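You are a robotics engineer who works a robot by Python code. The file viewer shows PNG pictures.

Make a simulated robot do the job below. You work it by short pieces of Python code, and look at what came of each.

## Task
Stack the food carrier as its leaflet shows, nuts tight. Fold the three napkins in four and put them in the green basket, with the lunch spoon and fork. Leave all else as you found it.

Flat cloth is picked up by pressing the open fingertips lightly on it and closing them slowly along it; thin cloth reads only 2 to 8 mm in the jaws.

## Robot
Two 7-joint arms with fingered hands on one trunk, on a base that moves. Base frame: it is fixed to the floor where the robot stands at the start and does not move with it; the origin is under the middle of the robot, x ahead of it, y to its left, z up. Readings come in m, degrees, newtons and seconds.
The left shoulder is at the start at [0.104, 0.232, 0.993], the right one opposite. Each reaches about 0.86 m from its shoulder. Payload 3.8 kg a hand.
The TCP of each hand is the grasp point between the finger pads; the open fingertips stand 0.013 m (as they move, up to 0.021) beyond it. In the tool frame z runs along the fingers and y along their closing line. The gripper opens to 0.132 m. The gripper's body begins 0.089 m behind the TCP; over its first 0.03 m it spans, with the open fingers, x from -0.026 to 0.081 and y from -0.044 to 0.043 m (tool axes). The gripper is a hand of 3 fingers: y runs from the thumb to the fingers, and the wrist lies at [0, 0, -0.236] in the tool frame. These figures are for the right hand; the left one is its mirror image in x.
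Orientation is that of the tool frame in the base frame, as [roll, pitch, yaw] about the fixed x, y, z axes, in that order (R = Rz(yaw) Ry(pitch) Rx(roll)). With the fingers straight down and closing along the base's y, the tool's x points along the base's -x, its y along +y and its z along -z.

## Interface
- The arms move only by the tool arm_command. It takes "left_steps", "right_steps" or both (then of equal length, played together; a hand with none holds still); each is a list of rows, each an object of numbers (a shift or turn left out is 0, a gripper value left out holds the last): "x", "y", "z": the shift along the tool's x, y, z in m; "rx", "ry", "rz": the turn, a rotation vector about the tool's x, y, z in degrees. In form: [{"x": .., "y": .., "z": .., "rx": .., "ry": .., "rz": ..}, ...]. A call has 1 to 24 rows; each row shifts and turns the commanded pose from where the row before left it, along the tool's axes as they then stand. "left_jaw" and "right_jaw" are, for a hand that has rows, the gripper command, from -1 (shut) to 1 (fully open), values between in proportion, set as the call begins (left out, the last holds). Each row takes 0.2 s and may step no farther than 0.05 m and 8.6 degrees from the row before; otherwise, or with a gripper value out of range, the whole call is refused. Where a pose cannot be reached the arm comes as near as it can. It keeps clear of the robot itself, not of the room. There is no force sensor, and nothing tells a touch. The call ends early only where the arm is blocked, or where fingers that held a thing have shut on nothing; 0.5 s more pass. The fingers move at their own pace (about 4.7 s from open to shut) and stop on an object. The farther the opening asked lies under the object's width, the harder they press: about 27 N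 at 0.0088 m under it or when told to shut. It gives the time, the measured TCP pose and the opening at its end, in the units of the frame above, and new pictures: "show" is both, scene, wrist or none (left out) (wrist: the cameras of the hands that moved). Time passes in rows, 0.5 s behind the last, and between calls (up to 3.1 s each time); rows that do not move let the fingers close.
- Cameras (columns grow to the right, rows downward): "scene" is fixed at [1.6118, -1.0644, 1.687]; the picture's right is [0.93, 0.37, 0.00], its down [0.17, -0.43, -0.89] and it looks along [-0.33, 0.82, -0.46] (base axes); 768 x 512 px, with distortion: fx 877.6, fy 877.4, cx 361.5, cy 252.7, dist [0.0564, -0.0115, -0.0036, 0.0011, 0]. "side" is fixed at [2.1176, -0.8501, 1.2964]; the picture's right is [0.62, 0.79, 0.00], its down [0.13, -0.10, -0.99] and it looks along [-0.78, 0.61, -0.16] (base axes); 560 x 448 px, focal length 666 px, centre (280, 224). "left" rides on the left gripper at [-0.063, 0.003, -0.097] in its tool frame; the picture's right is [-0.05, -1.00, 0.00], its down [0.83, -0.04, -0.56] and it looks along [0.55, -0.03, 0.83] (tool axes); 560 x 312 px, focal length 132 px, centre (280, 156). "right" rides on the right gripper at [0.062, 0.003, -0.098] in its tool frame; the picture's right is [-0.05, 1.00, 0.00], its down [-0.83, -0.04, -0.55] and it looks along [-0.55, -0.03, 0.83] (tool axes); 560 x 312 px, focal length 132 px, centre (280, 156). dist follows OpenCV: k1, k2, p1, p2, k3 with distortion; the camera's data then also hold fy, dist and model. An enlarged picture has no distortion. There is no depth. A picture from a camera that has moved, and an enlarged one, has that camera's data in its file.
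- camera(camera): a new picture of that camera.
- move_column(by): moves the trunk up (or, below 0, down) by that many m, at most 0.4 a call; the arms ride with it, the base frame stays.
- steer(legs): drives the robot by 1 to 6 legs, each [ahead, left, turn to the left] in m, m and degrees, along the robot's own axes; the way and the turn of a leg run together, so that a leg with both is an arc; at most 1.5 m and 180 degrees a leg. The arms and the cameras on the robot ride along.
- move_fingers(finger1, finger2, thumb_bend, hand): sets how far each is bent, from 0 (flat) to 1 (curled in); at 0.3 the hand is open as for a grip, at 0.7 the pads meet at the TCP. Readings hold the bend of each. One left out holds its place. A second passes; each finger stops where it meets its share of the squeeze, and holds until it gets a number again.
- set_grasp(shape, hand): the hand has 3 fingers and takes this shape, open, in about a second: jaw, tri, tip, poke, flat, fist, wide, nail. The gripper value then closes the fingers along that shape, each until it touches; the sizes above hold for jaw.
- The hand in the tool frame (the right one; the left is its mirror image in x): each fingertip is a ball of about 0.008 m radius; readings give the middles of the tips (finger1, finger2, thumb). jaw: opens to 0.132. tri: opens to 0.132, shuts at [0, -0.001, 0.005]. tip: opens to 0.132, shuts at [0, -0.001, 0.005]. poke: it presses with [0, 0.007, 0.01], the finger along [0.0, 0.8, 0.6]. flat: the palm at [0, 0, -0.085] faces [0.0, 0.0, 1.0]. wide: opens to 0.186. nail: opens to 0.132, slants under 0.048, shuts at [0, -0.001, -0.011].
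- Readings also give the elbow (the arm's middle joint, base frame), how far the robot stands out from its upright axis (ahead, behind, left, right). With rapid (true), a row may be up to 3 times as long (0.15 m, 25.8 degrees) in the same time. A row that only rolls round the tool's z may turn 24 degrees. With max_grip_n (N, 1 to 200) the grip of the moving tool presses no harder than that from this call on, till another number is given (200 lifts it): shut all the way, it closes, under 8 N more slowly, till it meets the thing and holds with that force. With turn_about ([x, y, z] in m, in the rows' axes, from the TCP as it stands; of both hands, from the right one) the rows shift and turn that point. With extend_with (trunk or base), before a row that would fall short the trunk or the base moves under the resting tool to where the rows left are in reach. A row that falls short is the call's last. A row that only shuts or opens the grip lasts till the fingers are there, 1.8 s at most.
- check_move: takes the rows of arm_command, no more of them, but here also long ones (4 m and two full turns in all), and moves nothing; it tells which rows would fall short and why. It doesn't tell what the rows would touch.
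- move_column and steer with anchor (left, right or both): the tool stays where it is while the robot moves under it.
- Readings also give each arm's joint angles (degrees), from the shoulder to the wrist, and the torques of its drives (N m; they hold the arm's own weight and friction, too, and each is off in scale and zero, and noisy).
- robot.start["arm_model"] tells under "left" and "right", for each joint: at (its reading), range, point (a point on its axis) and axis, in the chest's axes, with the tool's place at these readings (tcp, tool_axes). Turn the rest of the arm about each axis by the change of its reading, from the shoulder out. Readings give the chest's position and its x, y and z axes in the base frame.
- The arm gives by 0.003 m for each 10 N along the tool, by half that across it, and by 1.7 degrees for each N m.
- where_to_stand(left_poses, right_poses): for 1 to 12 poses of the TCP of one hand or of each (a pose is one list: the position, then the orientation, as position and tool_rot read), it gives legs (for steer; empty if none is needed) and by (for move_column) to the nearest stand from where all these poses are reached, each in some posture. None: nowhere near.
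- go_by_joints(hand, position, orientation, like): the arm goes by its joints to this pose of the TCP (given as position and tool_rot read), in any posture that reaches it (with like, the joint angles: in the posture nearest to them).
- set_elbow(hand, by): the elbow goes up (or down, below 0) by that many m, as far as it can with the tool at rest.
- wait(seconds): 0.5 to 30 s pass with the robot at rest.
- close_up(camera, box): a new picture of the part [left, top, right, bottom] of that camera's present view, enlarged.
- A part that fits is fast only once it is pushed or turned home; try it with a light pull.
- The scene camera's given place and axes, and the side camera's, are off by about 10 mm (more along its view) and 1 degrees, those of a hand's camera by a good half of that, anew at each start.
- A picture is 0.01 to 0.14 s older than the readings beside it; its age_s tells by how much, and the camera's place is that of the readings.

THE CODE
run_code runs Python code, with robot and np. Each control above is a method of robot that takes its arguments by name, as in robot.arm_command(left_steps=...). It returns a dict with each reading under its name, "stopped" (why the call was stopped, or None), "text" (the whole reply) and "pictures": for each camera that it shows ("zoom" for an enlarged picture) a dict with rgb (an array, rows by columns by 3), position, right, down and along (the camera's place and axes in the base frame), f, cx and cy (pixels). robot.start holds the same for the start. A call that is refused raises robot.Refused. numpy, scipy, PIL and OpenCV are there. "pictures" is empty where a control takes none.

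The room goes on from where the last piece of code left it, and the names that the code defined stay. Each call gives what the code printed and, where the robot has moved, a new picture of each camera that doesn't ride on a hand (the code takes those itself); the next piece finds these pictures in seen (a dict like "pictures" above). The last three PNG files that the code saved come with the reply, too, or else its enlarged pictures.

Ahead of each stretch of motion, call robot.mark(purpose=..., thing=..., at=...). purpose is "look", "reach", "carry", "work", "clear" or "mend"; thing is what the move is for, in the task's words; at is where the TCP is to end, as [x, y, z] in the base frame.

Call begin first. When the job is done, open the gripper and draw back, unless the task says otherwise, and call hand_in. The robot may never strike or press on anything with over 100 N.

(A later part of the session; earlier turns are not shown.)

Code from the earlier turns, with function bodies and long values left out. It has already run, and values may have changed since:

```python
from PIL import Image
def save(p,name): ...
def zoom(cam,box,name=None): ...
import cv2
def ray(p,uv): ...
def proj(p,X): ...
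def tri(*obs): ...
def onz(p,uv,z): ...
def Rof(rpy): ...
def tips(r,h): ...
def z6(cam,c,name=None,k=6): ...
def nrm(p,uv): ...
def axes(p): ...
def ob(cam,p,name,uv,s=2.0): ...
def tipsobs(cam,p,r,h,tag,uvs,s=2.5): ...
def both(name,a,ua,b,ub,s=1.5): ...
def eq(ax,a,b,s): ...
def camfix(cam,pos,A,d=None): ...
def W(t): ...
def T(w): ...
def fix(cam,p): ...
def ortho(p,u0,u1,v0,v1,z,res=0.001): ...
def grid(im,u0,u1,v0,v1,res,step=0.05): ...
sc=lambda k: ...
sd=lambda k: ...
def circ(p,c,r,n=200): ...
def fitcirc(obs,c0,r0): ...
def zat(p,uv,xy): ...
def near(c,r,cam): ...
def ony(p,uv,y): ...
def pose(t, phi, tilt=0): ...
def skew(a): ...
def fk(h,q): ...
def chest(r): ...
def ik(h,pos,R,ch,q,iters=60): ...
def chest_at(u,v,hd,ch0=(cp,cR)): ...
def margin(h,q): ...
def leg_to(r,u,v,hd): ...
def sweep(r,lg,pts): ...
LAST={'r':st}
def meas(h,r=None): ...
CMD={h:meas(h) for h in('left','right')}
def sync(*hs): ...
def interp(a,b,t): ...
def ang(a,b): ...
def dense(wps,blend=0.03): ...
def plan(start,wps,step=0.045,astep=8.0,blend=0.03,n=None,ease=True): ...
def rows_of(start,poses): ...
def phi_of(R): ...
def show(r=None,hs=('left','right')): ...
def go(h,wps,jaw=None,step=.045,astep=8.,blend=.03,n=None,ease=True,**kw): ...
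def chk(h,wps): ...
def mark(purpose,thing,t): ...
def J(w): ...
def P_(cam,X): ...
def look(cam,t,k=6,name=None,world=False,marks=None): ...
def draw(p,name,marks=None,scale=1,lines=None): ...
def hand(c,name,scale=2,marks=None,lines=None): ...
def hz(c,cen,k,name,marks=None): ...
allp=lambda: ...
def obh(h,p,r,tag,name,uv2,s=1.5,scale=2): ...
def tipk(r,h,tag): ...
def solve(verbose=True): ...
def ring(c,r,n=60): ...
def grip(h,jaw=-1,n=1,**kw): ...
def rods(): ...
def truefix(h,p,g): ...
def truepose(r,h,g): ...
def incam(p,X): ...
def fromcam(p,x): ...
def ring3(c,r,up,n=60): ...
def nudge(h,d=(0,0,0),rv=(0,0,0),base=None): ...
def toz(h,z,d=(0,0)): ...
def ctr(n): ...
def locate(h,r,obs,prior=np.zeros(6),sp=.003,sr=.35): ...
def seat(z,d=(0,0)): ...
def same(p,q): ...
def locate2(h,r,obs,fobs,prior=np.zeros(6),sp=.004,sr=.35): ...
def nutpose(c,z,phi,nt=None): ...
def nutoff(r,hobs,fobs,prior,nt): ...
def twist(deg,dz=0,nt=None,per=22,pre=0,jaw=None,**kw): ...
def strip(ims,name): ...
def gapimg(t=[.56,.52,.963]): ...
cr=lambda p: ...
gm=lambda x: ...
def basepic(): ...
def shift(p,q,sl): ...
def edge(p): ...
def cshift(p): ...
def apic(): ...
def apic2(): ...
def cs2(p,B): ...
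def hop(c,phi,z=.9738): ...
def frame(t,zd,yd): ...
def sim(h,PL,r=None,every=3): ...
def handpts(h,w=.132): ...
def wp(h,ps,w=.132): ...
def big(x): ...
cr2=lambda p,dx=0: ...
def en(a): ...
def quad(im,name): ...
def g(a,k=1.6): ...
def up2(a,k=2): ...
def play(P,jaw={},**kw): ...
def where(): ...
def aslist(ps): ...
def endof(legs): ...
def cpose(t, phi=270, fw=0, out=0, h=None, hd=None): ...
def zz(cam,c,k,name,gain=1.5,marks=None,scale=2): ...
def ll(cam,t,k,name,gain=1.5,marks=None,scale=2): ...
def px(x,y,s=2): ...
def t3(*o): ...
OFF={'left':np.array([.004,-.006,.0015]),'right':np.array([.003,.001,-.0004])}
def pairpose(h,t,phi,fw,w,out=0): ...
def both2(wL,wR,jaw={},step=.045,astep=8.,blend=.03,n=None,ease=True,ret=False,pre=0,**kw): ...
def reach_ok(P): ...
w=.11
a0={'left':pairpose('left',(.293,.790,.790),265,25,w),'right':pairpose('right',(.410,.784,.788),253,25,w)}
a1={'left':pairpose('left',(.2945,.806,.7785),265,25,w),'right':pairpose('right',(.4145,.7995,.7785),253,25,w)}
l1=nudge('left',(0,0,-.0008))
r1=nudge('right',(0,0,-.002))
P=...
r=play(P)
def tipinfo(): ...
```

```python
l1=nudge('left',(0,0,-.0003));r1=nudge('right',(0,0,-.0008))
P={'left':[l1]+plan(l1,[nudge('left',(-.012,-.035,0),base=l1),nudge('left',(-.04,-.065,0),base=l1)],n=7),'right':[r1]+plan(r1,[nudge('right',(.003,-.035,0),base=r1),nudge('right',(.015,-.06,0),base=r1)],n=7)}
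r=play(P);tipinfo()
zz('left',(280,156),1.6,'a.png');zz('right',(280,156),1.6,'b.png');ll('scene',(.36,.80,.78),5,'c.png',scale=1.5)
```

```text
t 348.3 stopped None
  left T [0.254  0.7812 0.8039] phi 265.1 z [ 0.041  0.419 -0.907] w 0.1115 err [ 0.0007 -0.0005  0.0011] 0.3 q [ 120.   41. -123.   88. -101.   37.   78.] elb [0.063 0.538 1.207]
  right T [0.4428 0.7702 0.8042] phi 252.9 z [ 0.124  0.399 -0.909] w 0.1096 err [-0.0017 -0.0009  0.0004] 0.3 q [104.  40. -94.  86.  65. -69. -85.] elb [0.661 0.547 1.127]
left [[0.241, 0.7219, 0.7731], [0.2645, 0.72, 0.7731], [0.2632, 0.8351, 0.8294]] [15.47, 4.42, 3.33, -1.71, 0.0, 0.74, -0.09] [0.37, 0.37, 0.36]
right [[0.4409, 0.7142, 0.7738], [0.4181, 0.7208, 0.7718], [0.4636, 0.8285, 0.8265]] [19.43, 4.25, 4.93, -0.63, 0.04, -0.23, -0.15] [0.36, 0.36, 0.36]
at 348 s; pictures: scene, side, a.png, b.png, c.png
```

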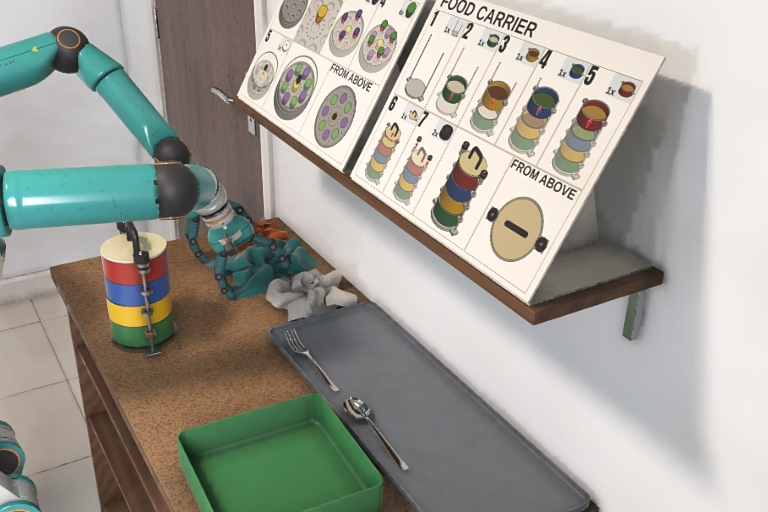

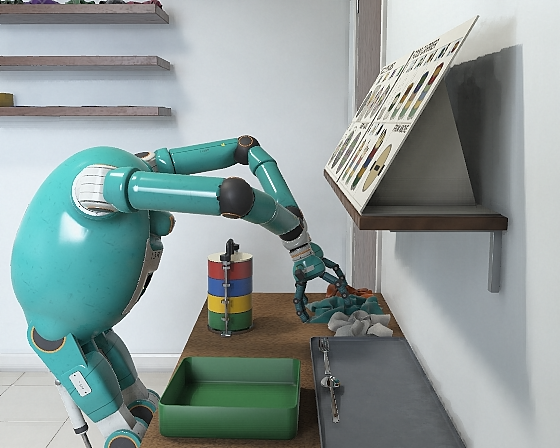

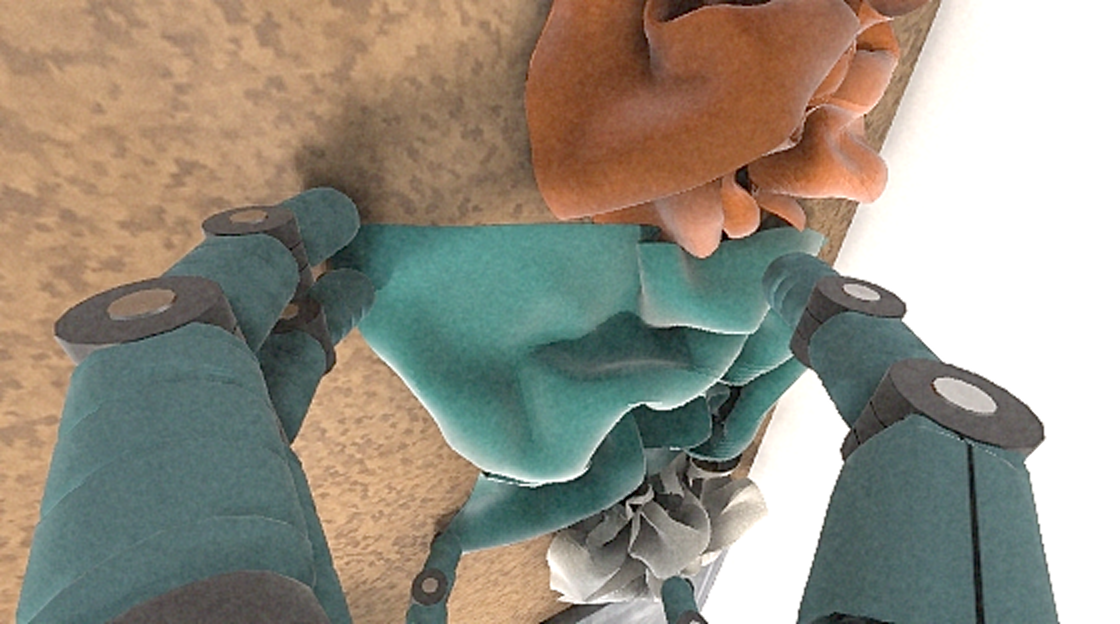

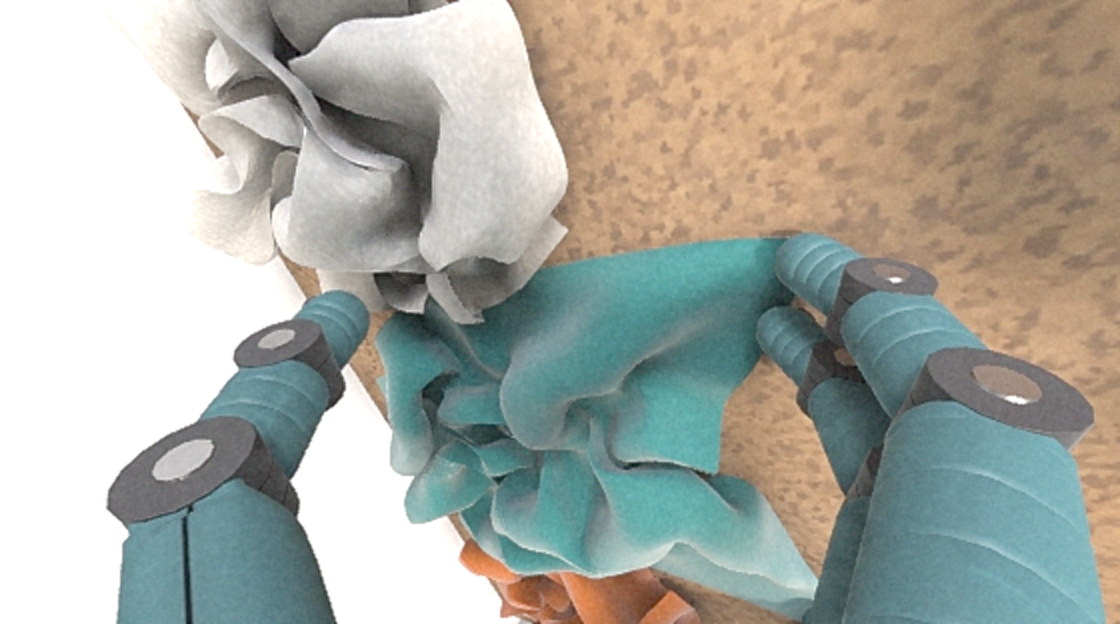

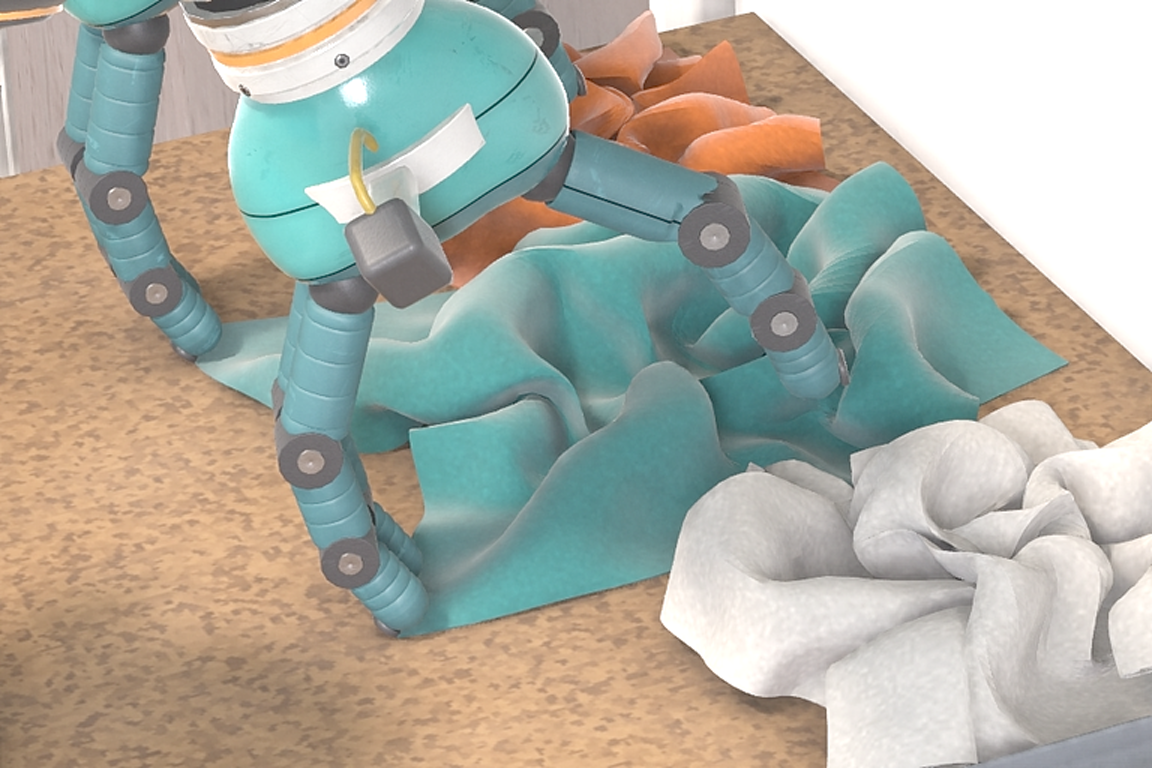

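```python
def camT(h,p=None):
    p=p or robot.camera(camera=h)['pictures'][h];q=fix(h,p);q=dict(q);q['position']=q['position']+W(OFF[h]);return q
def omap(p,box,z=.7645,res=.0005,gain=1.4,step=.02,marks=None):
    im=grid(g(ortho(p,*box,z,res),gain),*box,res,step)
    for m in marks or []: cv2.circle(im,(int(round((m[0]-box[0])/res)),int(round((box[3]-m[1])/res))),int(.008/res),(255,0,255),1,cv2.LINE_AA)
    return im
def hcam(h,t,k):
    base=camT(h);p=z6(h,proj(base,W(t))[0],None,k);return camT(h,p)
cl=hcam('left',(.28,.76,.765),2.5);cr_=hcam('right',(.42,.76,.765),2.5);cs=ll('scene',(.35,.78,.765),5,None)
bl=(0.21,0.37,0.69,0.85);br=(0.34,0.50,0.69,0.85)
r=LAST['r'];mk=[T(a)+OFF[h] for h in('left','right') for a in tips(r,h)[:2]]
top=np.concatenate([omap(cl,bl,res=.0003,marks=mk),omap(cr_,br,res=.0003,marks=mk)],1)
bot=np.concatenate([omap(cs,bl,res=.0003,marks=mk),omap(cs,br,res=.0003,marks=mk)],1)
Image.fromarray(np.concatenate([top,bot],0)).save('a.png')
```

```text
at 348 s; pictures: a.png
```

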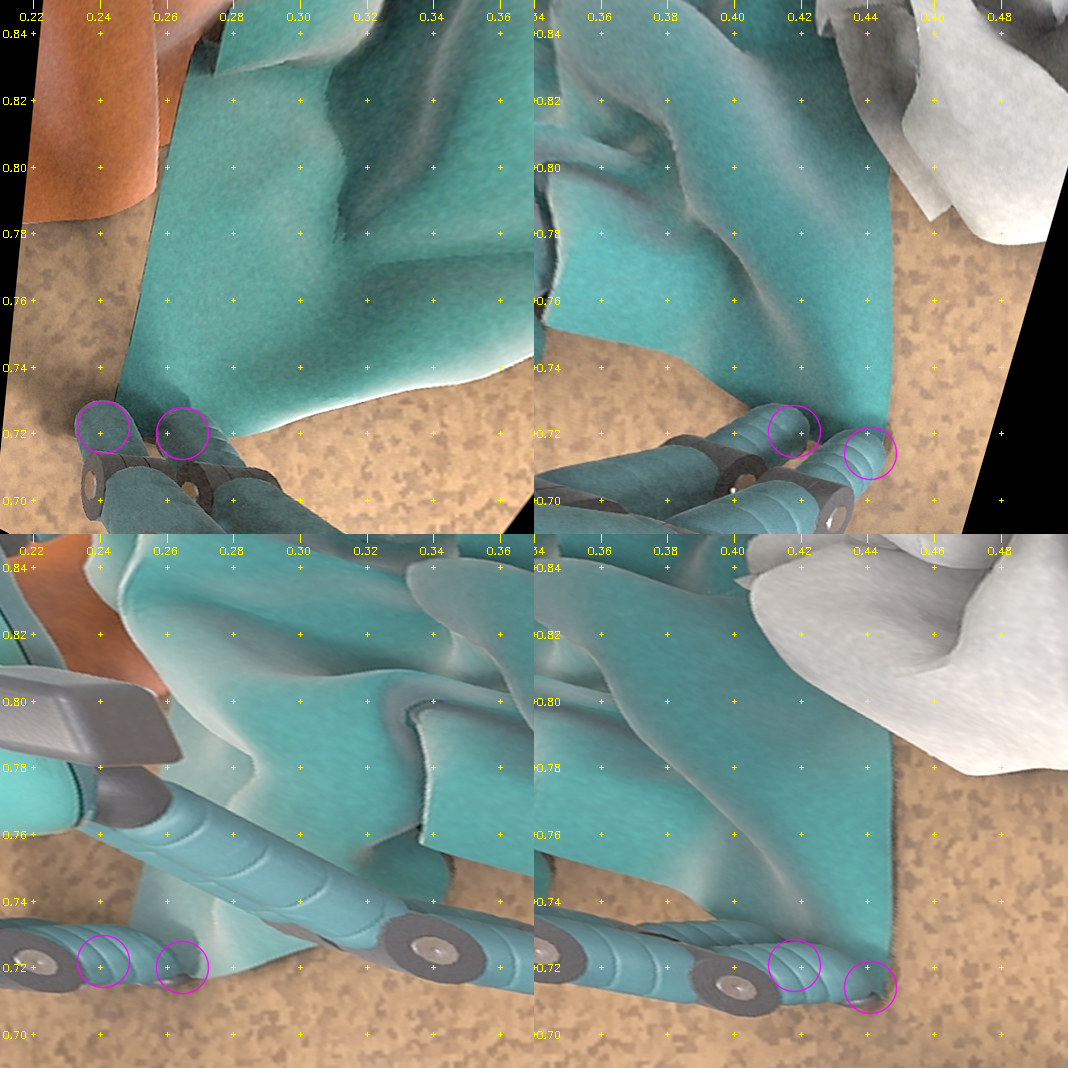

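```python
w=.042
g1={'left':pairpose('left',(.262,.727,.7775),261,-1,w),'right':pairpose('right',(.428,.726,.7775),268,-1,w)}
P={}
for h in g1:
    upp=nudge(h,(0,-.004,.02));mid=nudge(h,(0,0,.03),base=interp(g1[h],CMD[h],.15))
    P[h]=plan(CMD[h],[upp,mid],n=9,blend=.01)+plan(mid,[g1[h]],n=4)
if reach_ok(P):
    mark('reach','teal napkin',T(g1['right'][0]))
    r=play(P,{'left':J(w),'right':J(w)});tipinfo()
    zz('left',(280,135),3.5,'a.png');zz('right',(280,140),3.5,'b.png');ll('side',(.37,.76,.78),8,'c.png')
```

```text
t 351.4 stopped None
  left T [0.2625 0.762  0.7803] phi 260.9 z [-0.003 -0.017 -1.   ] w 0.0421 err [-0.      0.0003 -0.0002] 0.1 q [ 111.   32. -111.   58.  -65.   63.   33.] elb [0.1   0.551 1.145]
  right T [0.4246 0.7541 0.7823] phi 268.1 z [-0.002 -0.019 -1.   ] w 0.0424 err [-0.0014  0.     -0.0001] 0.2 q [ 100.   32.  -87.   60.   94.  -75. -128.] elb [0.626 0.551 1.098]
left [[0.2504, 0.729, 0.7764], [0.2739, 0.7262, 0.7774], [0.2711, 0.7858, 0.7769]] [19.92, 4.5, 4.95, -2.2, 0.09, 0.21, 0.12] [0.57, 0.58, 0.57]
right [[0.4391, 0.7265, 0.7778], [0.4147, 0.7275, 0.7783], [0.4283, 0.7847, 0.7771]] [22.69, 4.37, 5.5, -1.03, 0.01, 0.02, -0.09] [0.58, 0.58, 0.57]
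at 351 s; pictures: scene, side, a.png, b.png, c.png
```

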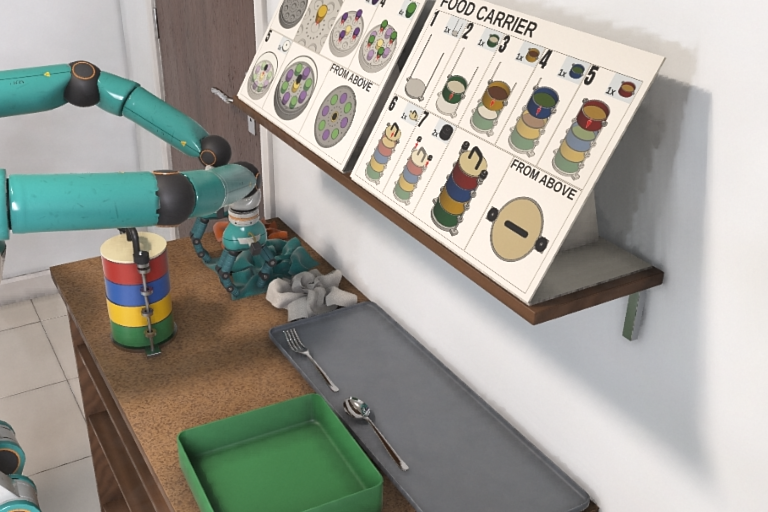

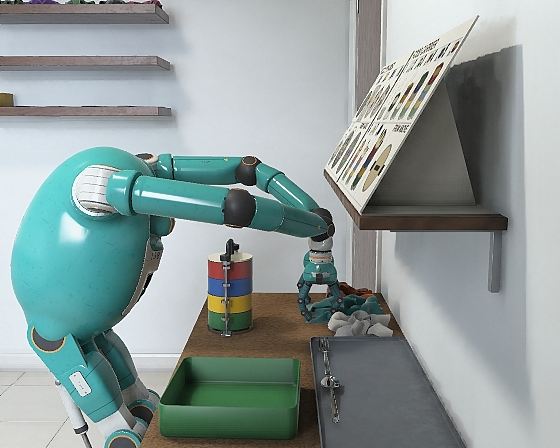

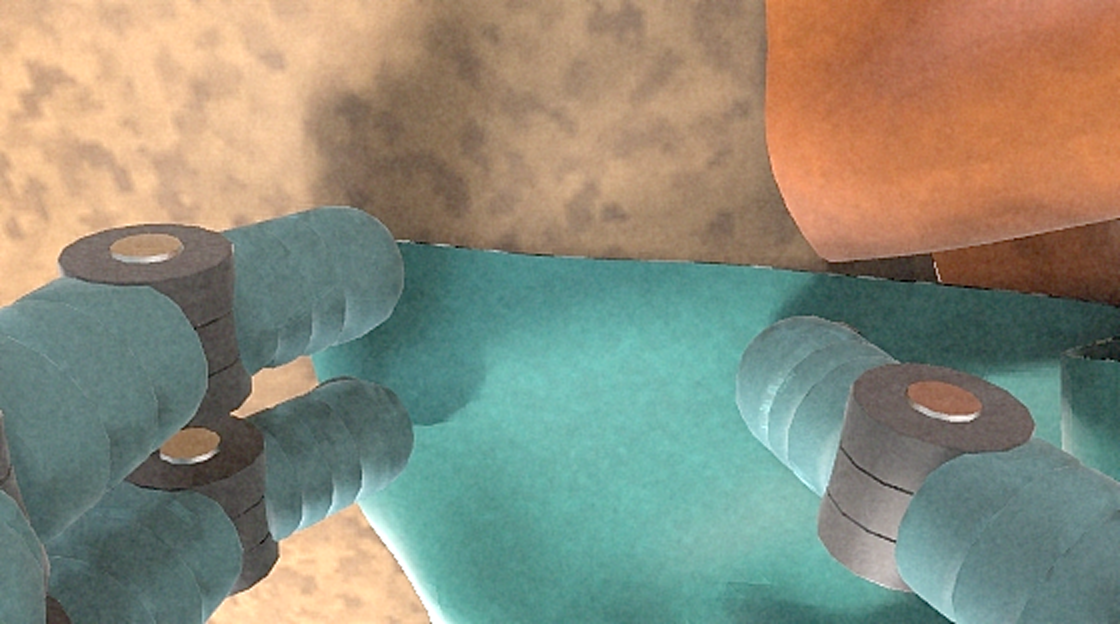

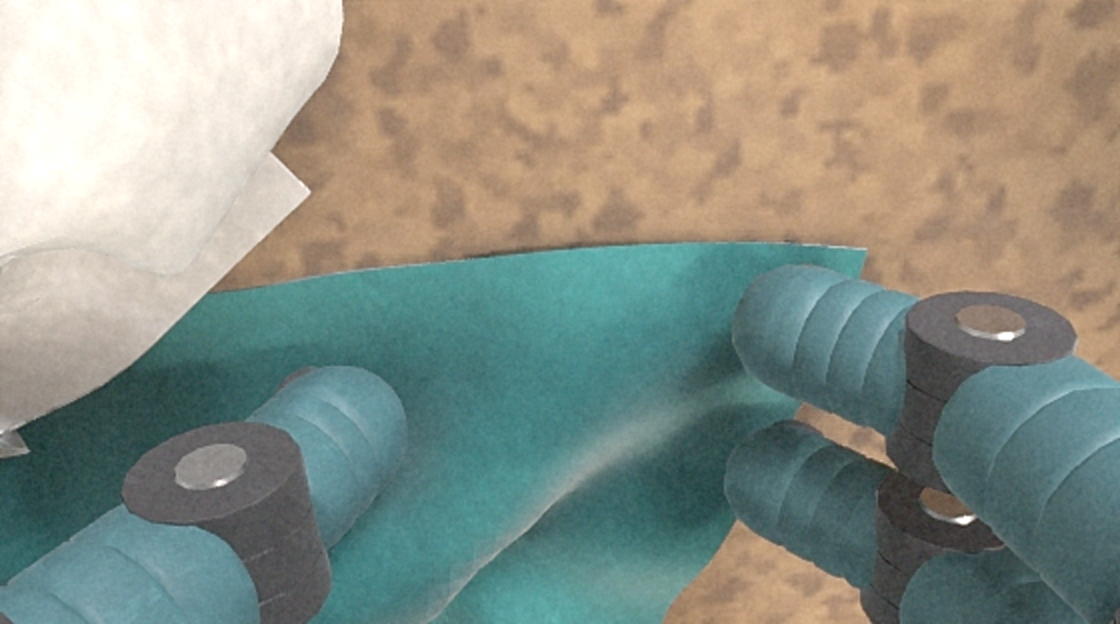

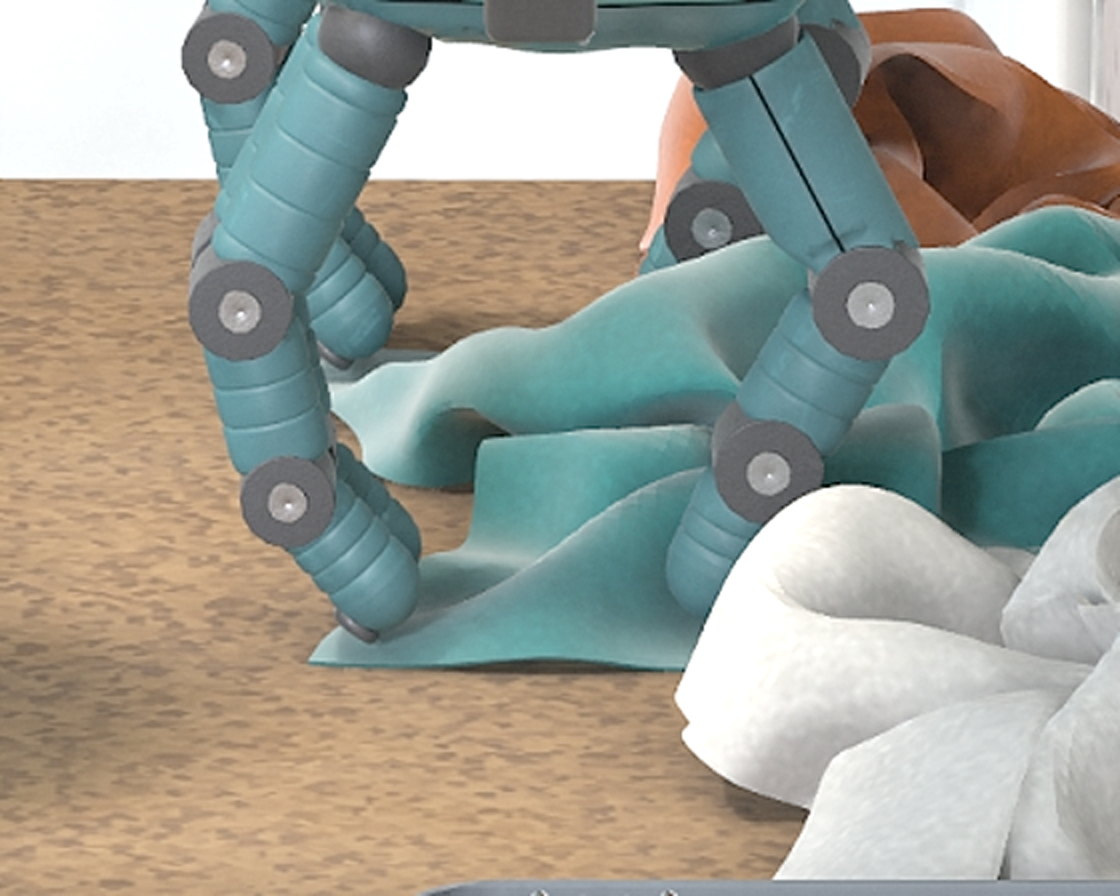

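```python
r=both2([nudge('left',(0,0,-.004))],[nudge('right',(0,0,-.0047))],n=1);tipinfo()
r=play({'left':[CMD['left']]*2,'right':[CMD['right']]*2},{'left':-1,'right':-1});tipinfo()
print(r['left_fingertips'],r['right_fingertips'])
zz('left',(280,135),3.5,'a.png');zz('right',(280,140),3.5,'b.png');ll('side',(.37,.76,.78),8,'c.png')
```

```text
t 351.8 stopped None
  left T [0.2623 0.7622 0.778 ] phi 260.9 z [-0.002 -0.016 -1.   ] w 0.0421 err [-0.0002  0.0005  0.0015] 0.1 q [ 110.   31. -111.   58.  -65.   63.   33.] elb [0.101 0.55  1.143]
  right T [0.4245 0.7544 0.7793] phi 268.1 z [-0.001 -0.016 -1.   ] w 0.0424 err [-0.0015  0.0003  0.0016] 0.1 q [ 100.   32.  -87.   60.   93.  -75. -129.] elb [0.624 0.551 1.096]
left [[0.2502, 0.7293, 0.7741], [0.2737, 0.7264, 0.775], [0.2706, 0.7842, 0.7747]] [18.39, 3.82, 4.48, -1.71, 0.06, 0.09, 0.11] [0.57, 0.58, 0.57]
right [[0.439, 0.7268, 0.7747], [0.4146, 0.7278, 0.7751], [0.4281, 0.784, 0.7745]] [20.05, 3.57, 4.37, -0.16, 0.08, 0.21, -0.04] [0.58, 0.58, 0.57]
STOPPED stopped in row 1 (left hand): the held thing left the tool; the commanded pose is now the measured one []
time: 355.1
left_position: [0.6847, 0.4264, 0.7786]
left_tool_rot: [179.1, 0.0, -48.2]
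left_width: 0.0
left_shape: jaw
left_bend: [0.72, 0.72, 0.7]
left_fingertips: [[-0.0125, 0.0001, 0.0074], [0.0119, 0.0013, 0.0059], [-0.0003, -0.0106, 0.005]]
left_joint angles: [110.6, 31.5, -110.6, 58.2, -64.9, 62.8, 33.2]
left_joint torques: [18.93, 4.53, 4.41, -1.66, 0.28, 0.49, 0.08]
left_elbow: [0.425, 0.3638, 1.1428]
right_position: [0.8049, 0.3176, 0.78]
right_tool_rot: [178.9, 0.0, -41.0]
right_width: 0.0024
right_shape: jaw
right_bend: [0.69, 0.69, 0.7]
right_fingertips: [[0.0123, 0.0106, 0.0043], [-0.0122, 0.012, 0.0015], [0.001, 0.0003, 0.0017]]
right_joint angles: [100.2, 31.7, -86.6, 59.8, 93.3, -74.9, -128.6]
right_joint torques: [21.91, 5.02, 5.15, -0.5, 0.01, 0.24, -0.11]
right_elbow: [0.8319, 0.0339, 1.0962]
left joints allow a turn about the tool's z of: [200.0, -150.0]
right joints allow a turn about the tool's z of: [300.0, -40.0]
trunk travel left (down, up): [-0.425, 0.056]
robot x, y, heading: [0.3777, -0.1021, 51.3]
stands out: [0.66, 0.28, 0.33, 0.34]
chest position: [0.3941, -0.0838, 1.1287]
chest axes: [[0.5867, 0.7345, -0.3411], [-0.7813, 0.6241, 0.0001], [0.2129, 0.2665, 0.94]]
stopped in row 1 (left hand): the held thing left the tool; the commanded pose is now the measured one
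t 355.1 stopped stopped in row 1 (left hand): the held thing left the tool; the commanded pose is now the measured one
  left T [0.2624 0.7627 0.7786] phi 260.9 z [-0.002 -0.016 -1.   ] w 0.0 err [0. 0. 0.] 0.0 q [ 111.   32. -111.   58.  -65.   63.   33.] elb [0.1   0.55  1.143]
  right T [0.4243 0.7541 0.78  ] phi 268.1 z [-0.001 -0.019 -1.   ] w 0.0024 err [0. 0. 0.] 0.0 q [ 100.   32.  -87.   60.   93.  -75. -129.] elb [0.624 0.551 1.096]
left [[0.2541, 0.7585, 0.7727], [0.278, 0.7535, 0.7742], [0.2678, 0.7672, 0.7749]] [18.93, 4.53, 4.41, -1.66, 0.28, 0.49, 0.08] [0.72, 0.72, 0.7]
right [[0.4393, 0.744, 0.7755], [0.4147, 0.7435, 0.7783], [0.4283, 0.7547, 0.7779]] [21.91, 5.02, 5.15, -0.5, 0.01, 0.24, -0.11] [0.69, 0.69, 0.7]
[[-0.0125, 0.0001, 0.0074], [0.0119, 0.0013, 0.0059], [-0.0003, -0.0106, 0.005]] [[0.0123, 0.0106, 0.0043], [-0.0122, 0.012, 0.0015], [0.001, 0.0003, 0.0017]]
at 355 s; pictures: scene, side, a.png, b.png, c.png
```

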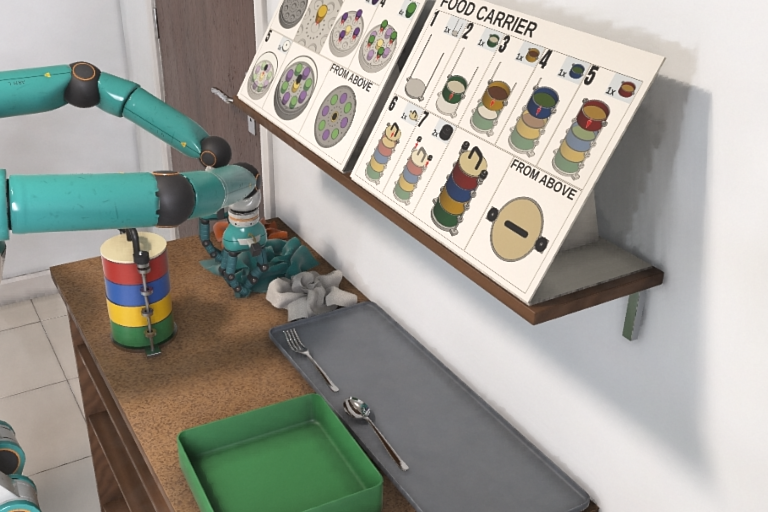

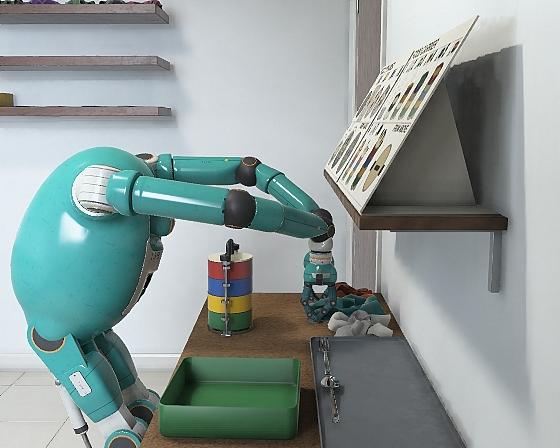

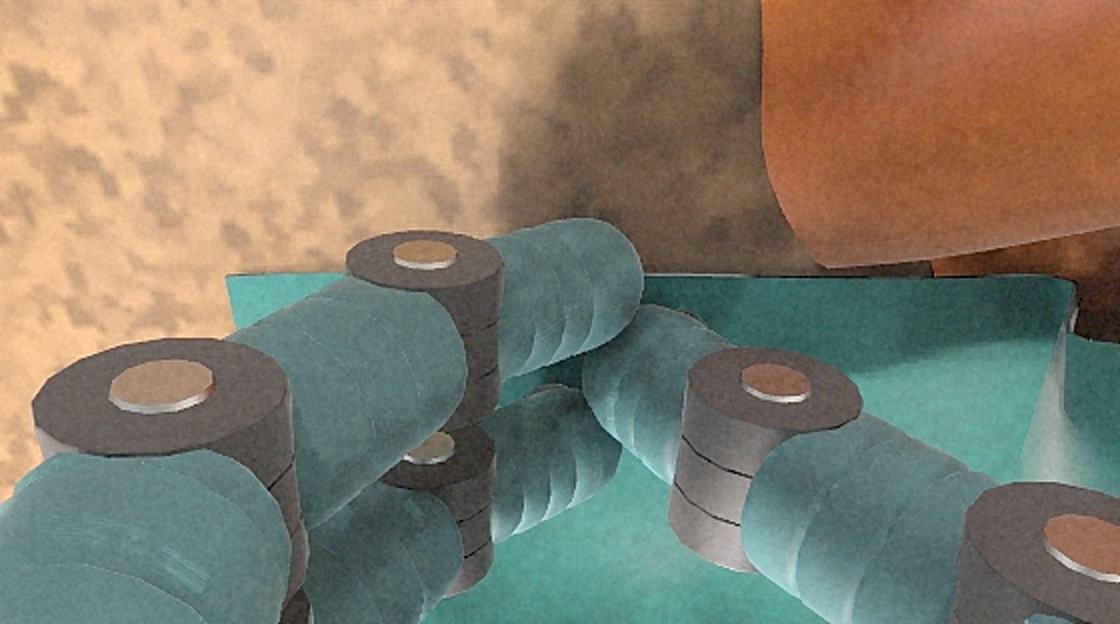

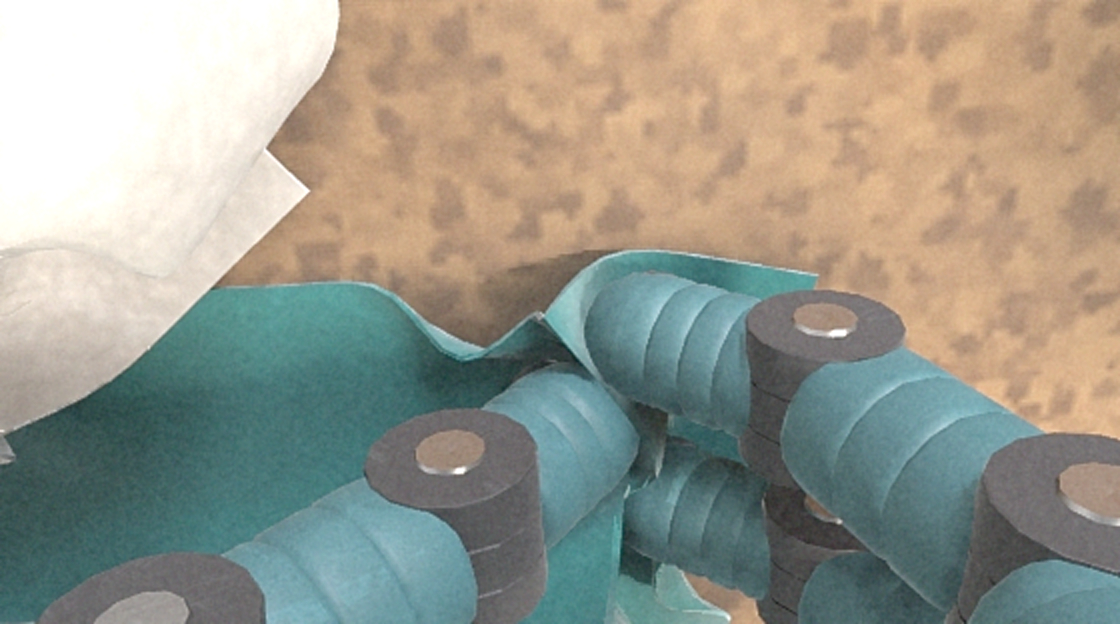

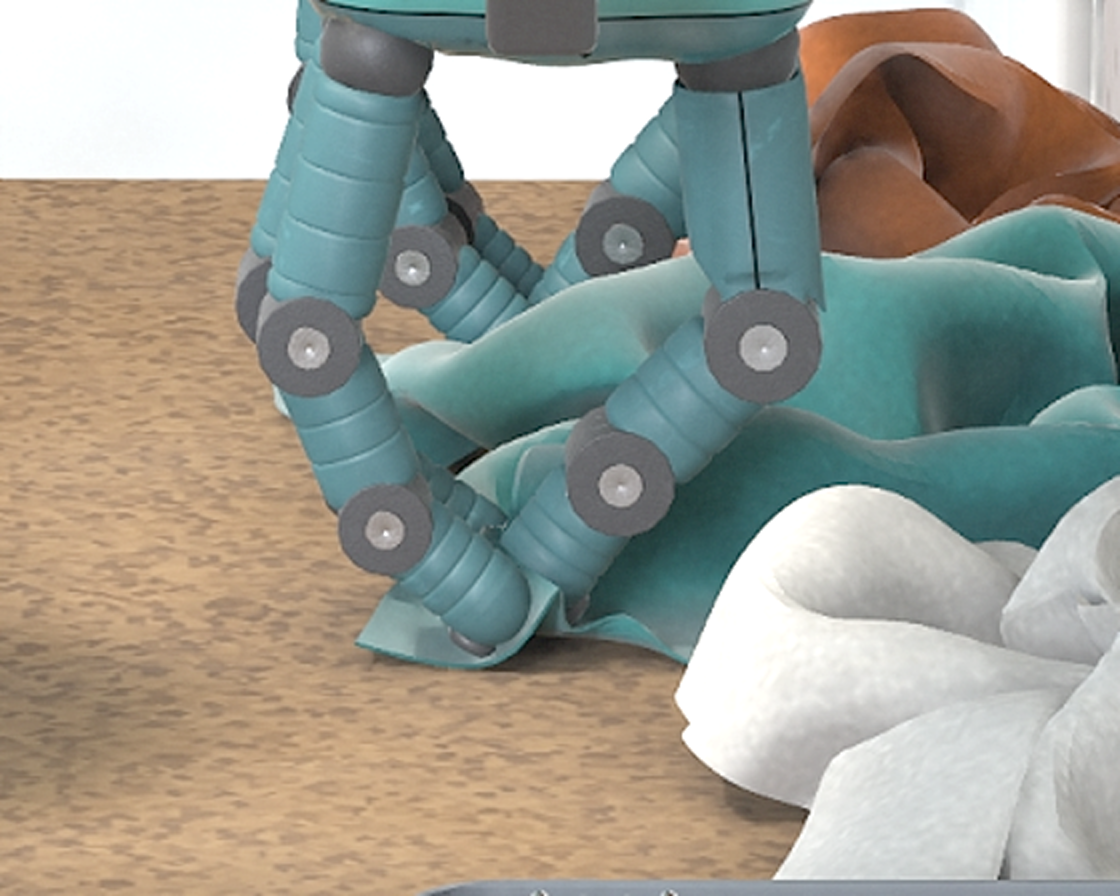

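```python
cl=hcam('left',(.27,.74,.765),2.5);cs=ll('scene',(.28,.75,.765),8,'b.png',scale=1.5)
bl=(0.21,0.37,0.68,0.84)
r=LAST['r'];mk=[T(a)+OFF[h] for h in('left',) for a in tips(r,h)]
Image.fromarray(np.concatenate([omap(cl,bl,res=.0003,marks=mk),omap(cs,bl,res=.0003,marks=mk)],1)).save('a.png')
p=hand('right','c.png')
```

```text
at 355 s; pictures: b.png, a.png, c.png
```

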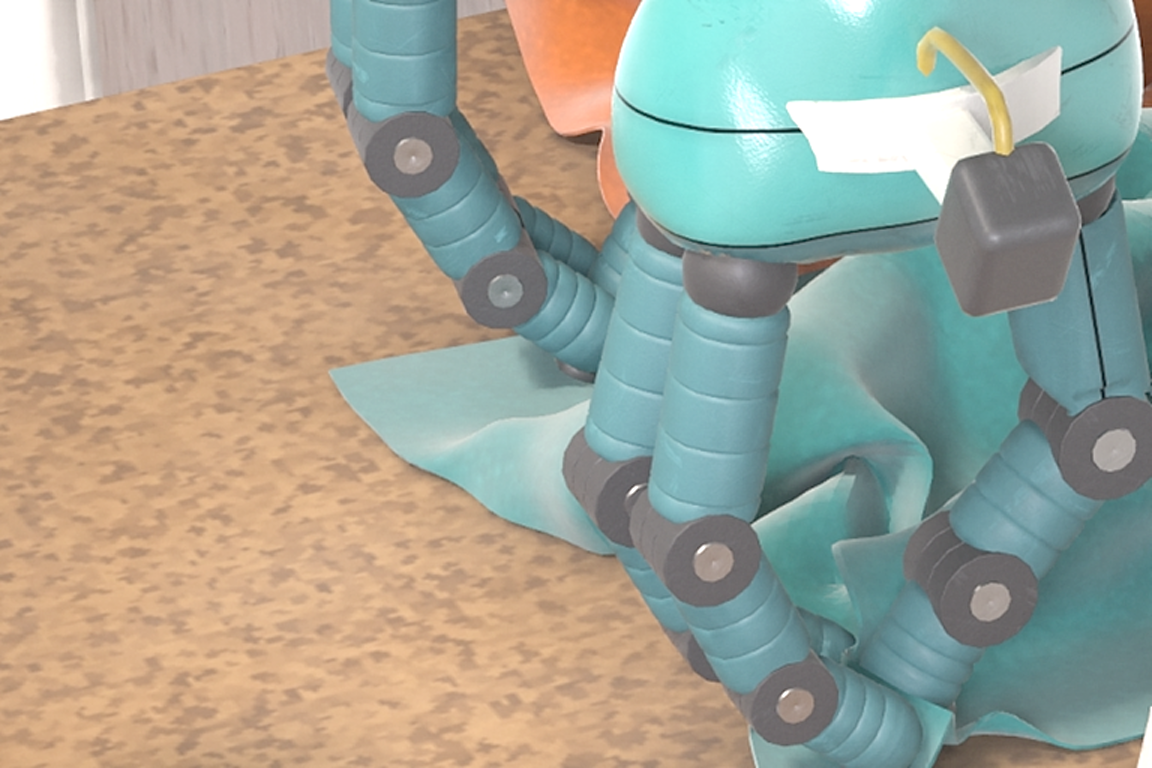

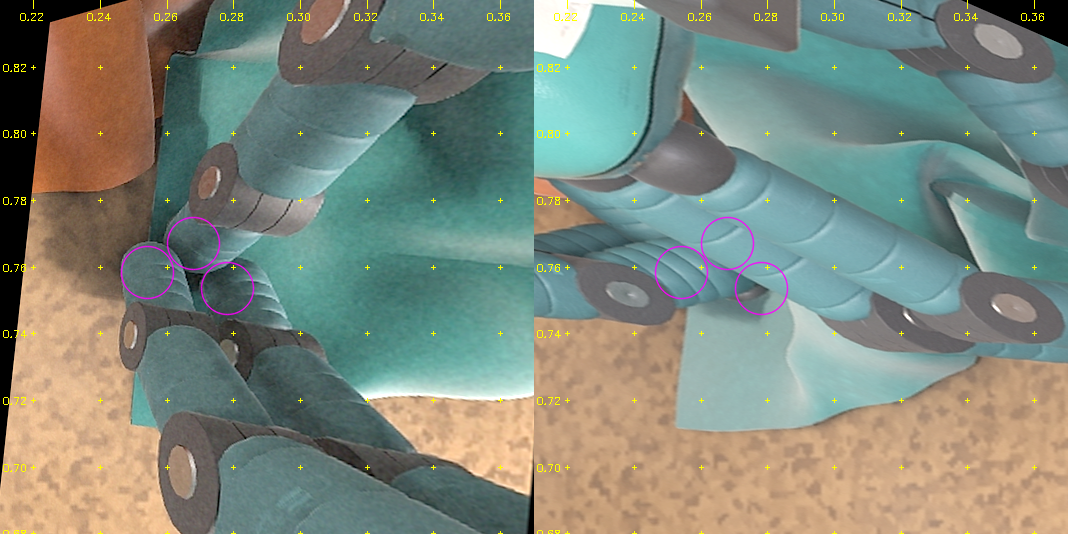

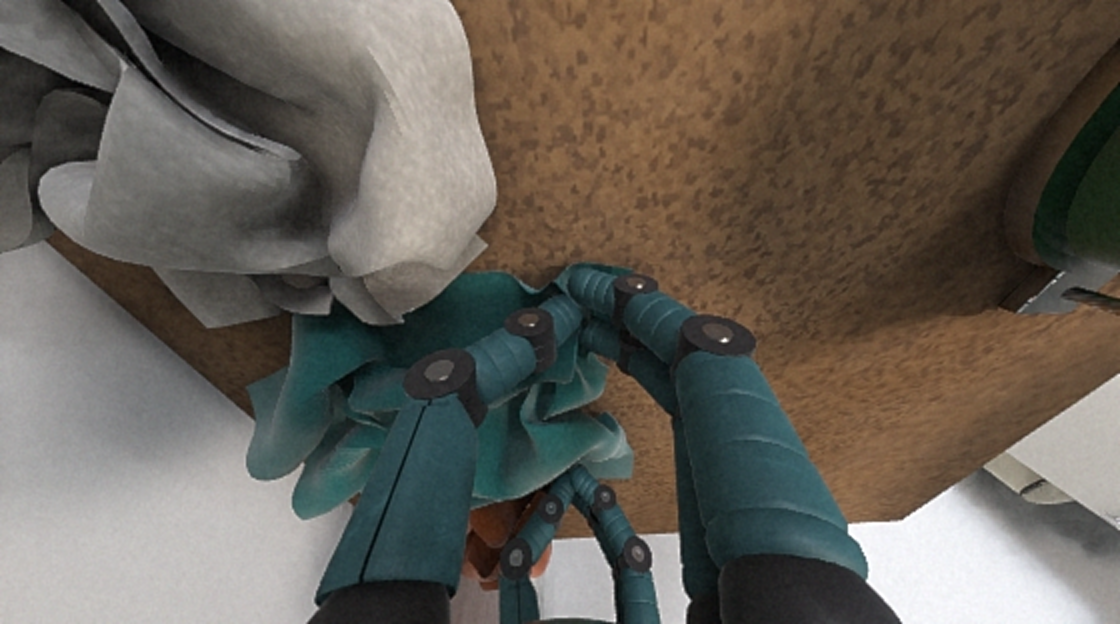

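```python
w=.044
gl=pairpose('left',(.2735,.7235,.7725),267,-1,w)
upp=nudge('left',(0,0,.012));ab=nudge('left',(0,0,.014),base=gl)
mark('mend','teal napkin',T(gl[0]))
PL=plan(CMD['left'],[upp],n=1)
r=play({'left':PL+plan(upp,[ab],n=7)+plan(ab,[gl],n=3)},{'left':J(w)});tipinfo()
zz('left',(280,135),3.5,'a.png')
```

```text
t 357.7 stopped None
  left T [0.2708 0.7601 0.7778] phi 266.8 z [-0.    -0.009 -1.   ] w 0.0435 err [-0.0003  0.0006  0.0023] 0.5 q [ 111.   31. -111.   59.  -65.   62.   40.] elb [0.105 0.551 1.144]
left [[0.2606, 0.7248, 0.7743], [0.2851, 0.7237, 0.7752], [0.2764, 0.7846, 0.7747]] [16.3, 3.51, 3.78, -0.97, 0.3, -0.02, 0.1] [0.57, 0.57, 0.57]
right [[0.4393, 0.7439, 0.7755], [0.4147, 0.7433, 0.7783], [0.4283, 0.7546, 0.7779]] [21.32, 3.64, 5.04, -0.6, 0.16, 0.02, -0.13] [0.69, 0.69, 0.7]
at 358 s; pictures: scene, side, a.png
```

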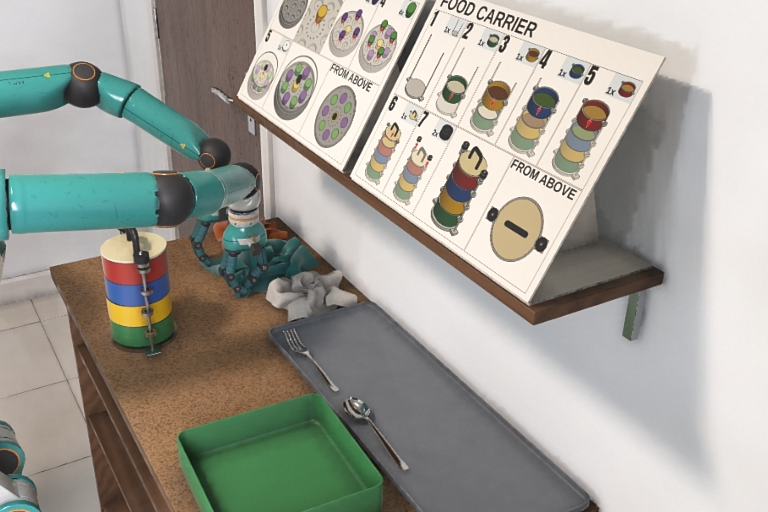

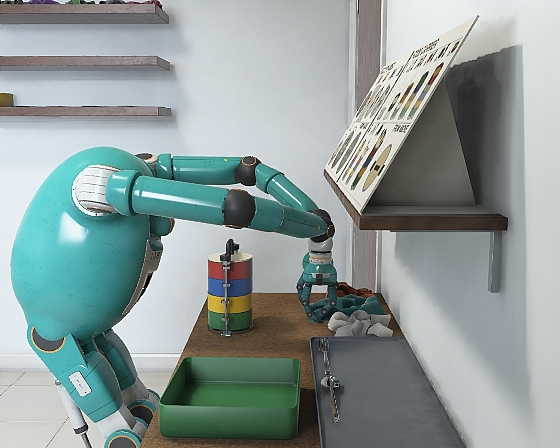

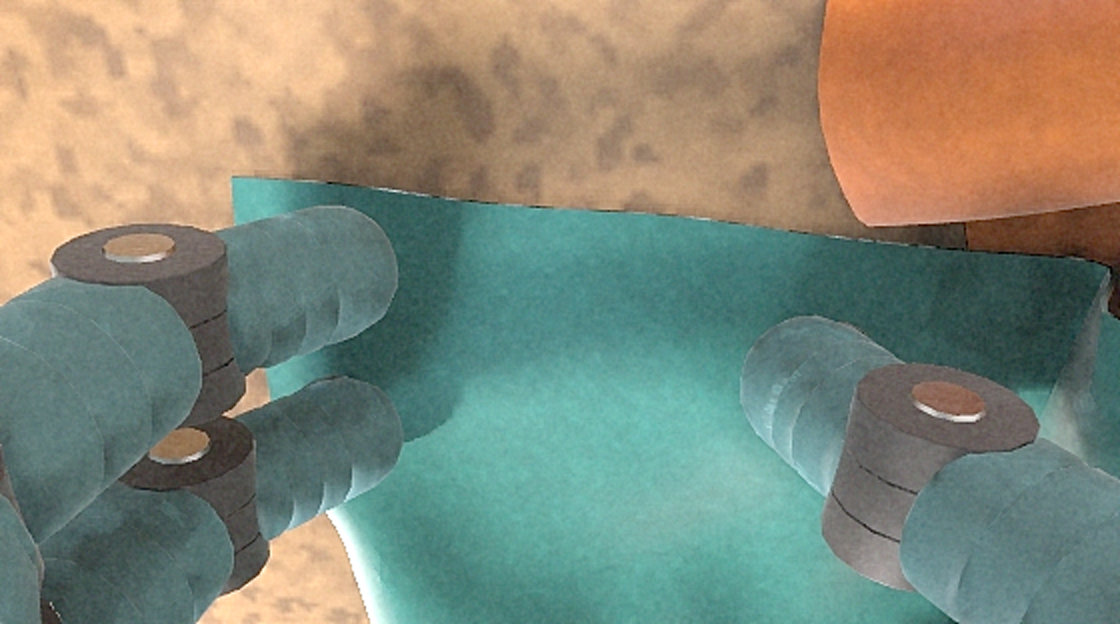

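```python
r=play({'left':[CMD['left']]},{'left':J(.02)});tipinfo()
zz('left',(280,135),3.5,'a.png')
```

```text
t 358.6 stopped None
  left T [0.271  0.76   0.7752] phi 266.7 z [-0.001 -0.014 -1.   ] w 0.0205 err [-0.0001  0.0005 -0.0003] 0.4 q [ 111.   30. -111.   58.  -65.   62.   40.] elb [0.107 0.551 1.142]
left [[0.2621, 0.7416, 0.7742], [0.2862, 0.7403, 0.774], [0.2758, 0.7665, 0.7753]] [18.56, 3.98, 4.65, -2.04, 0.22, 0.27, 0.07] [0.68, 0.68, 0.65]
right [[0.4393, 0.744, 0.7756], [0.4147, 0.7435, 0.7784], [0.4283, 0.7547, 0.778]] [21.3, 4.39, 5.25, -0.54, 0.03, 0.2, -0.13] [0.69, 0.69, 0.7]
at 359 s; pictures: scene, side, a.png
```

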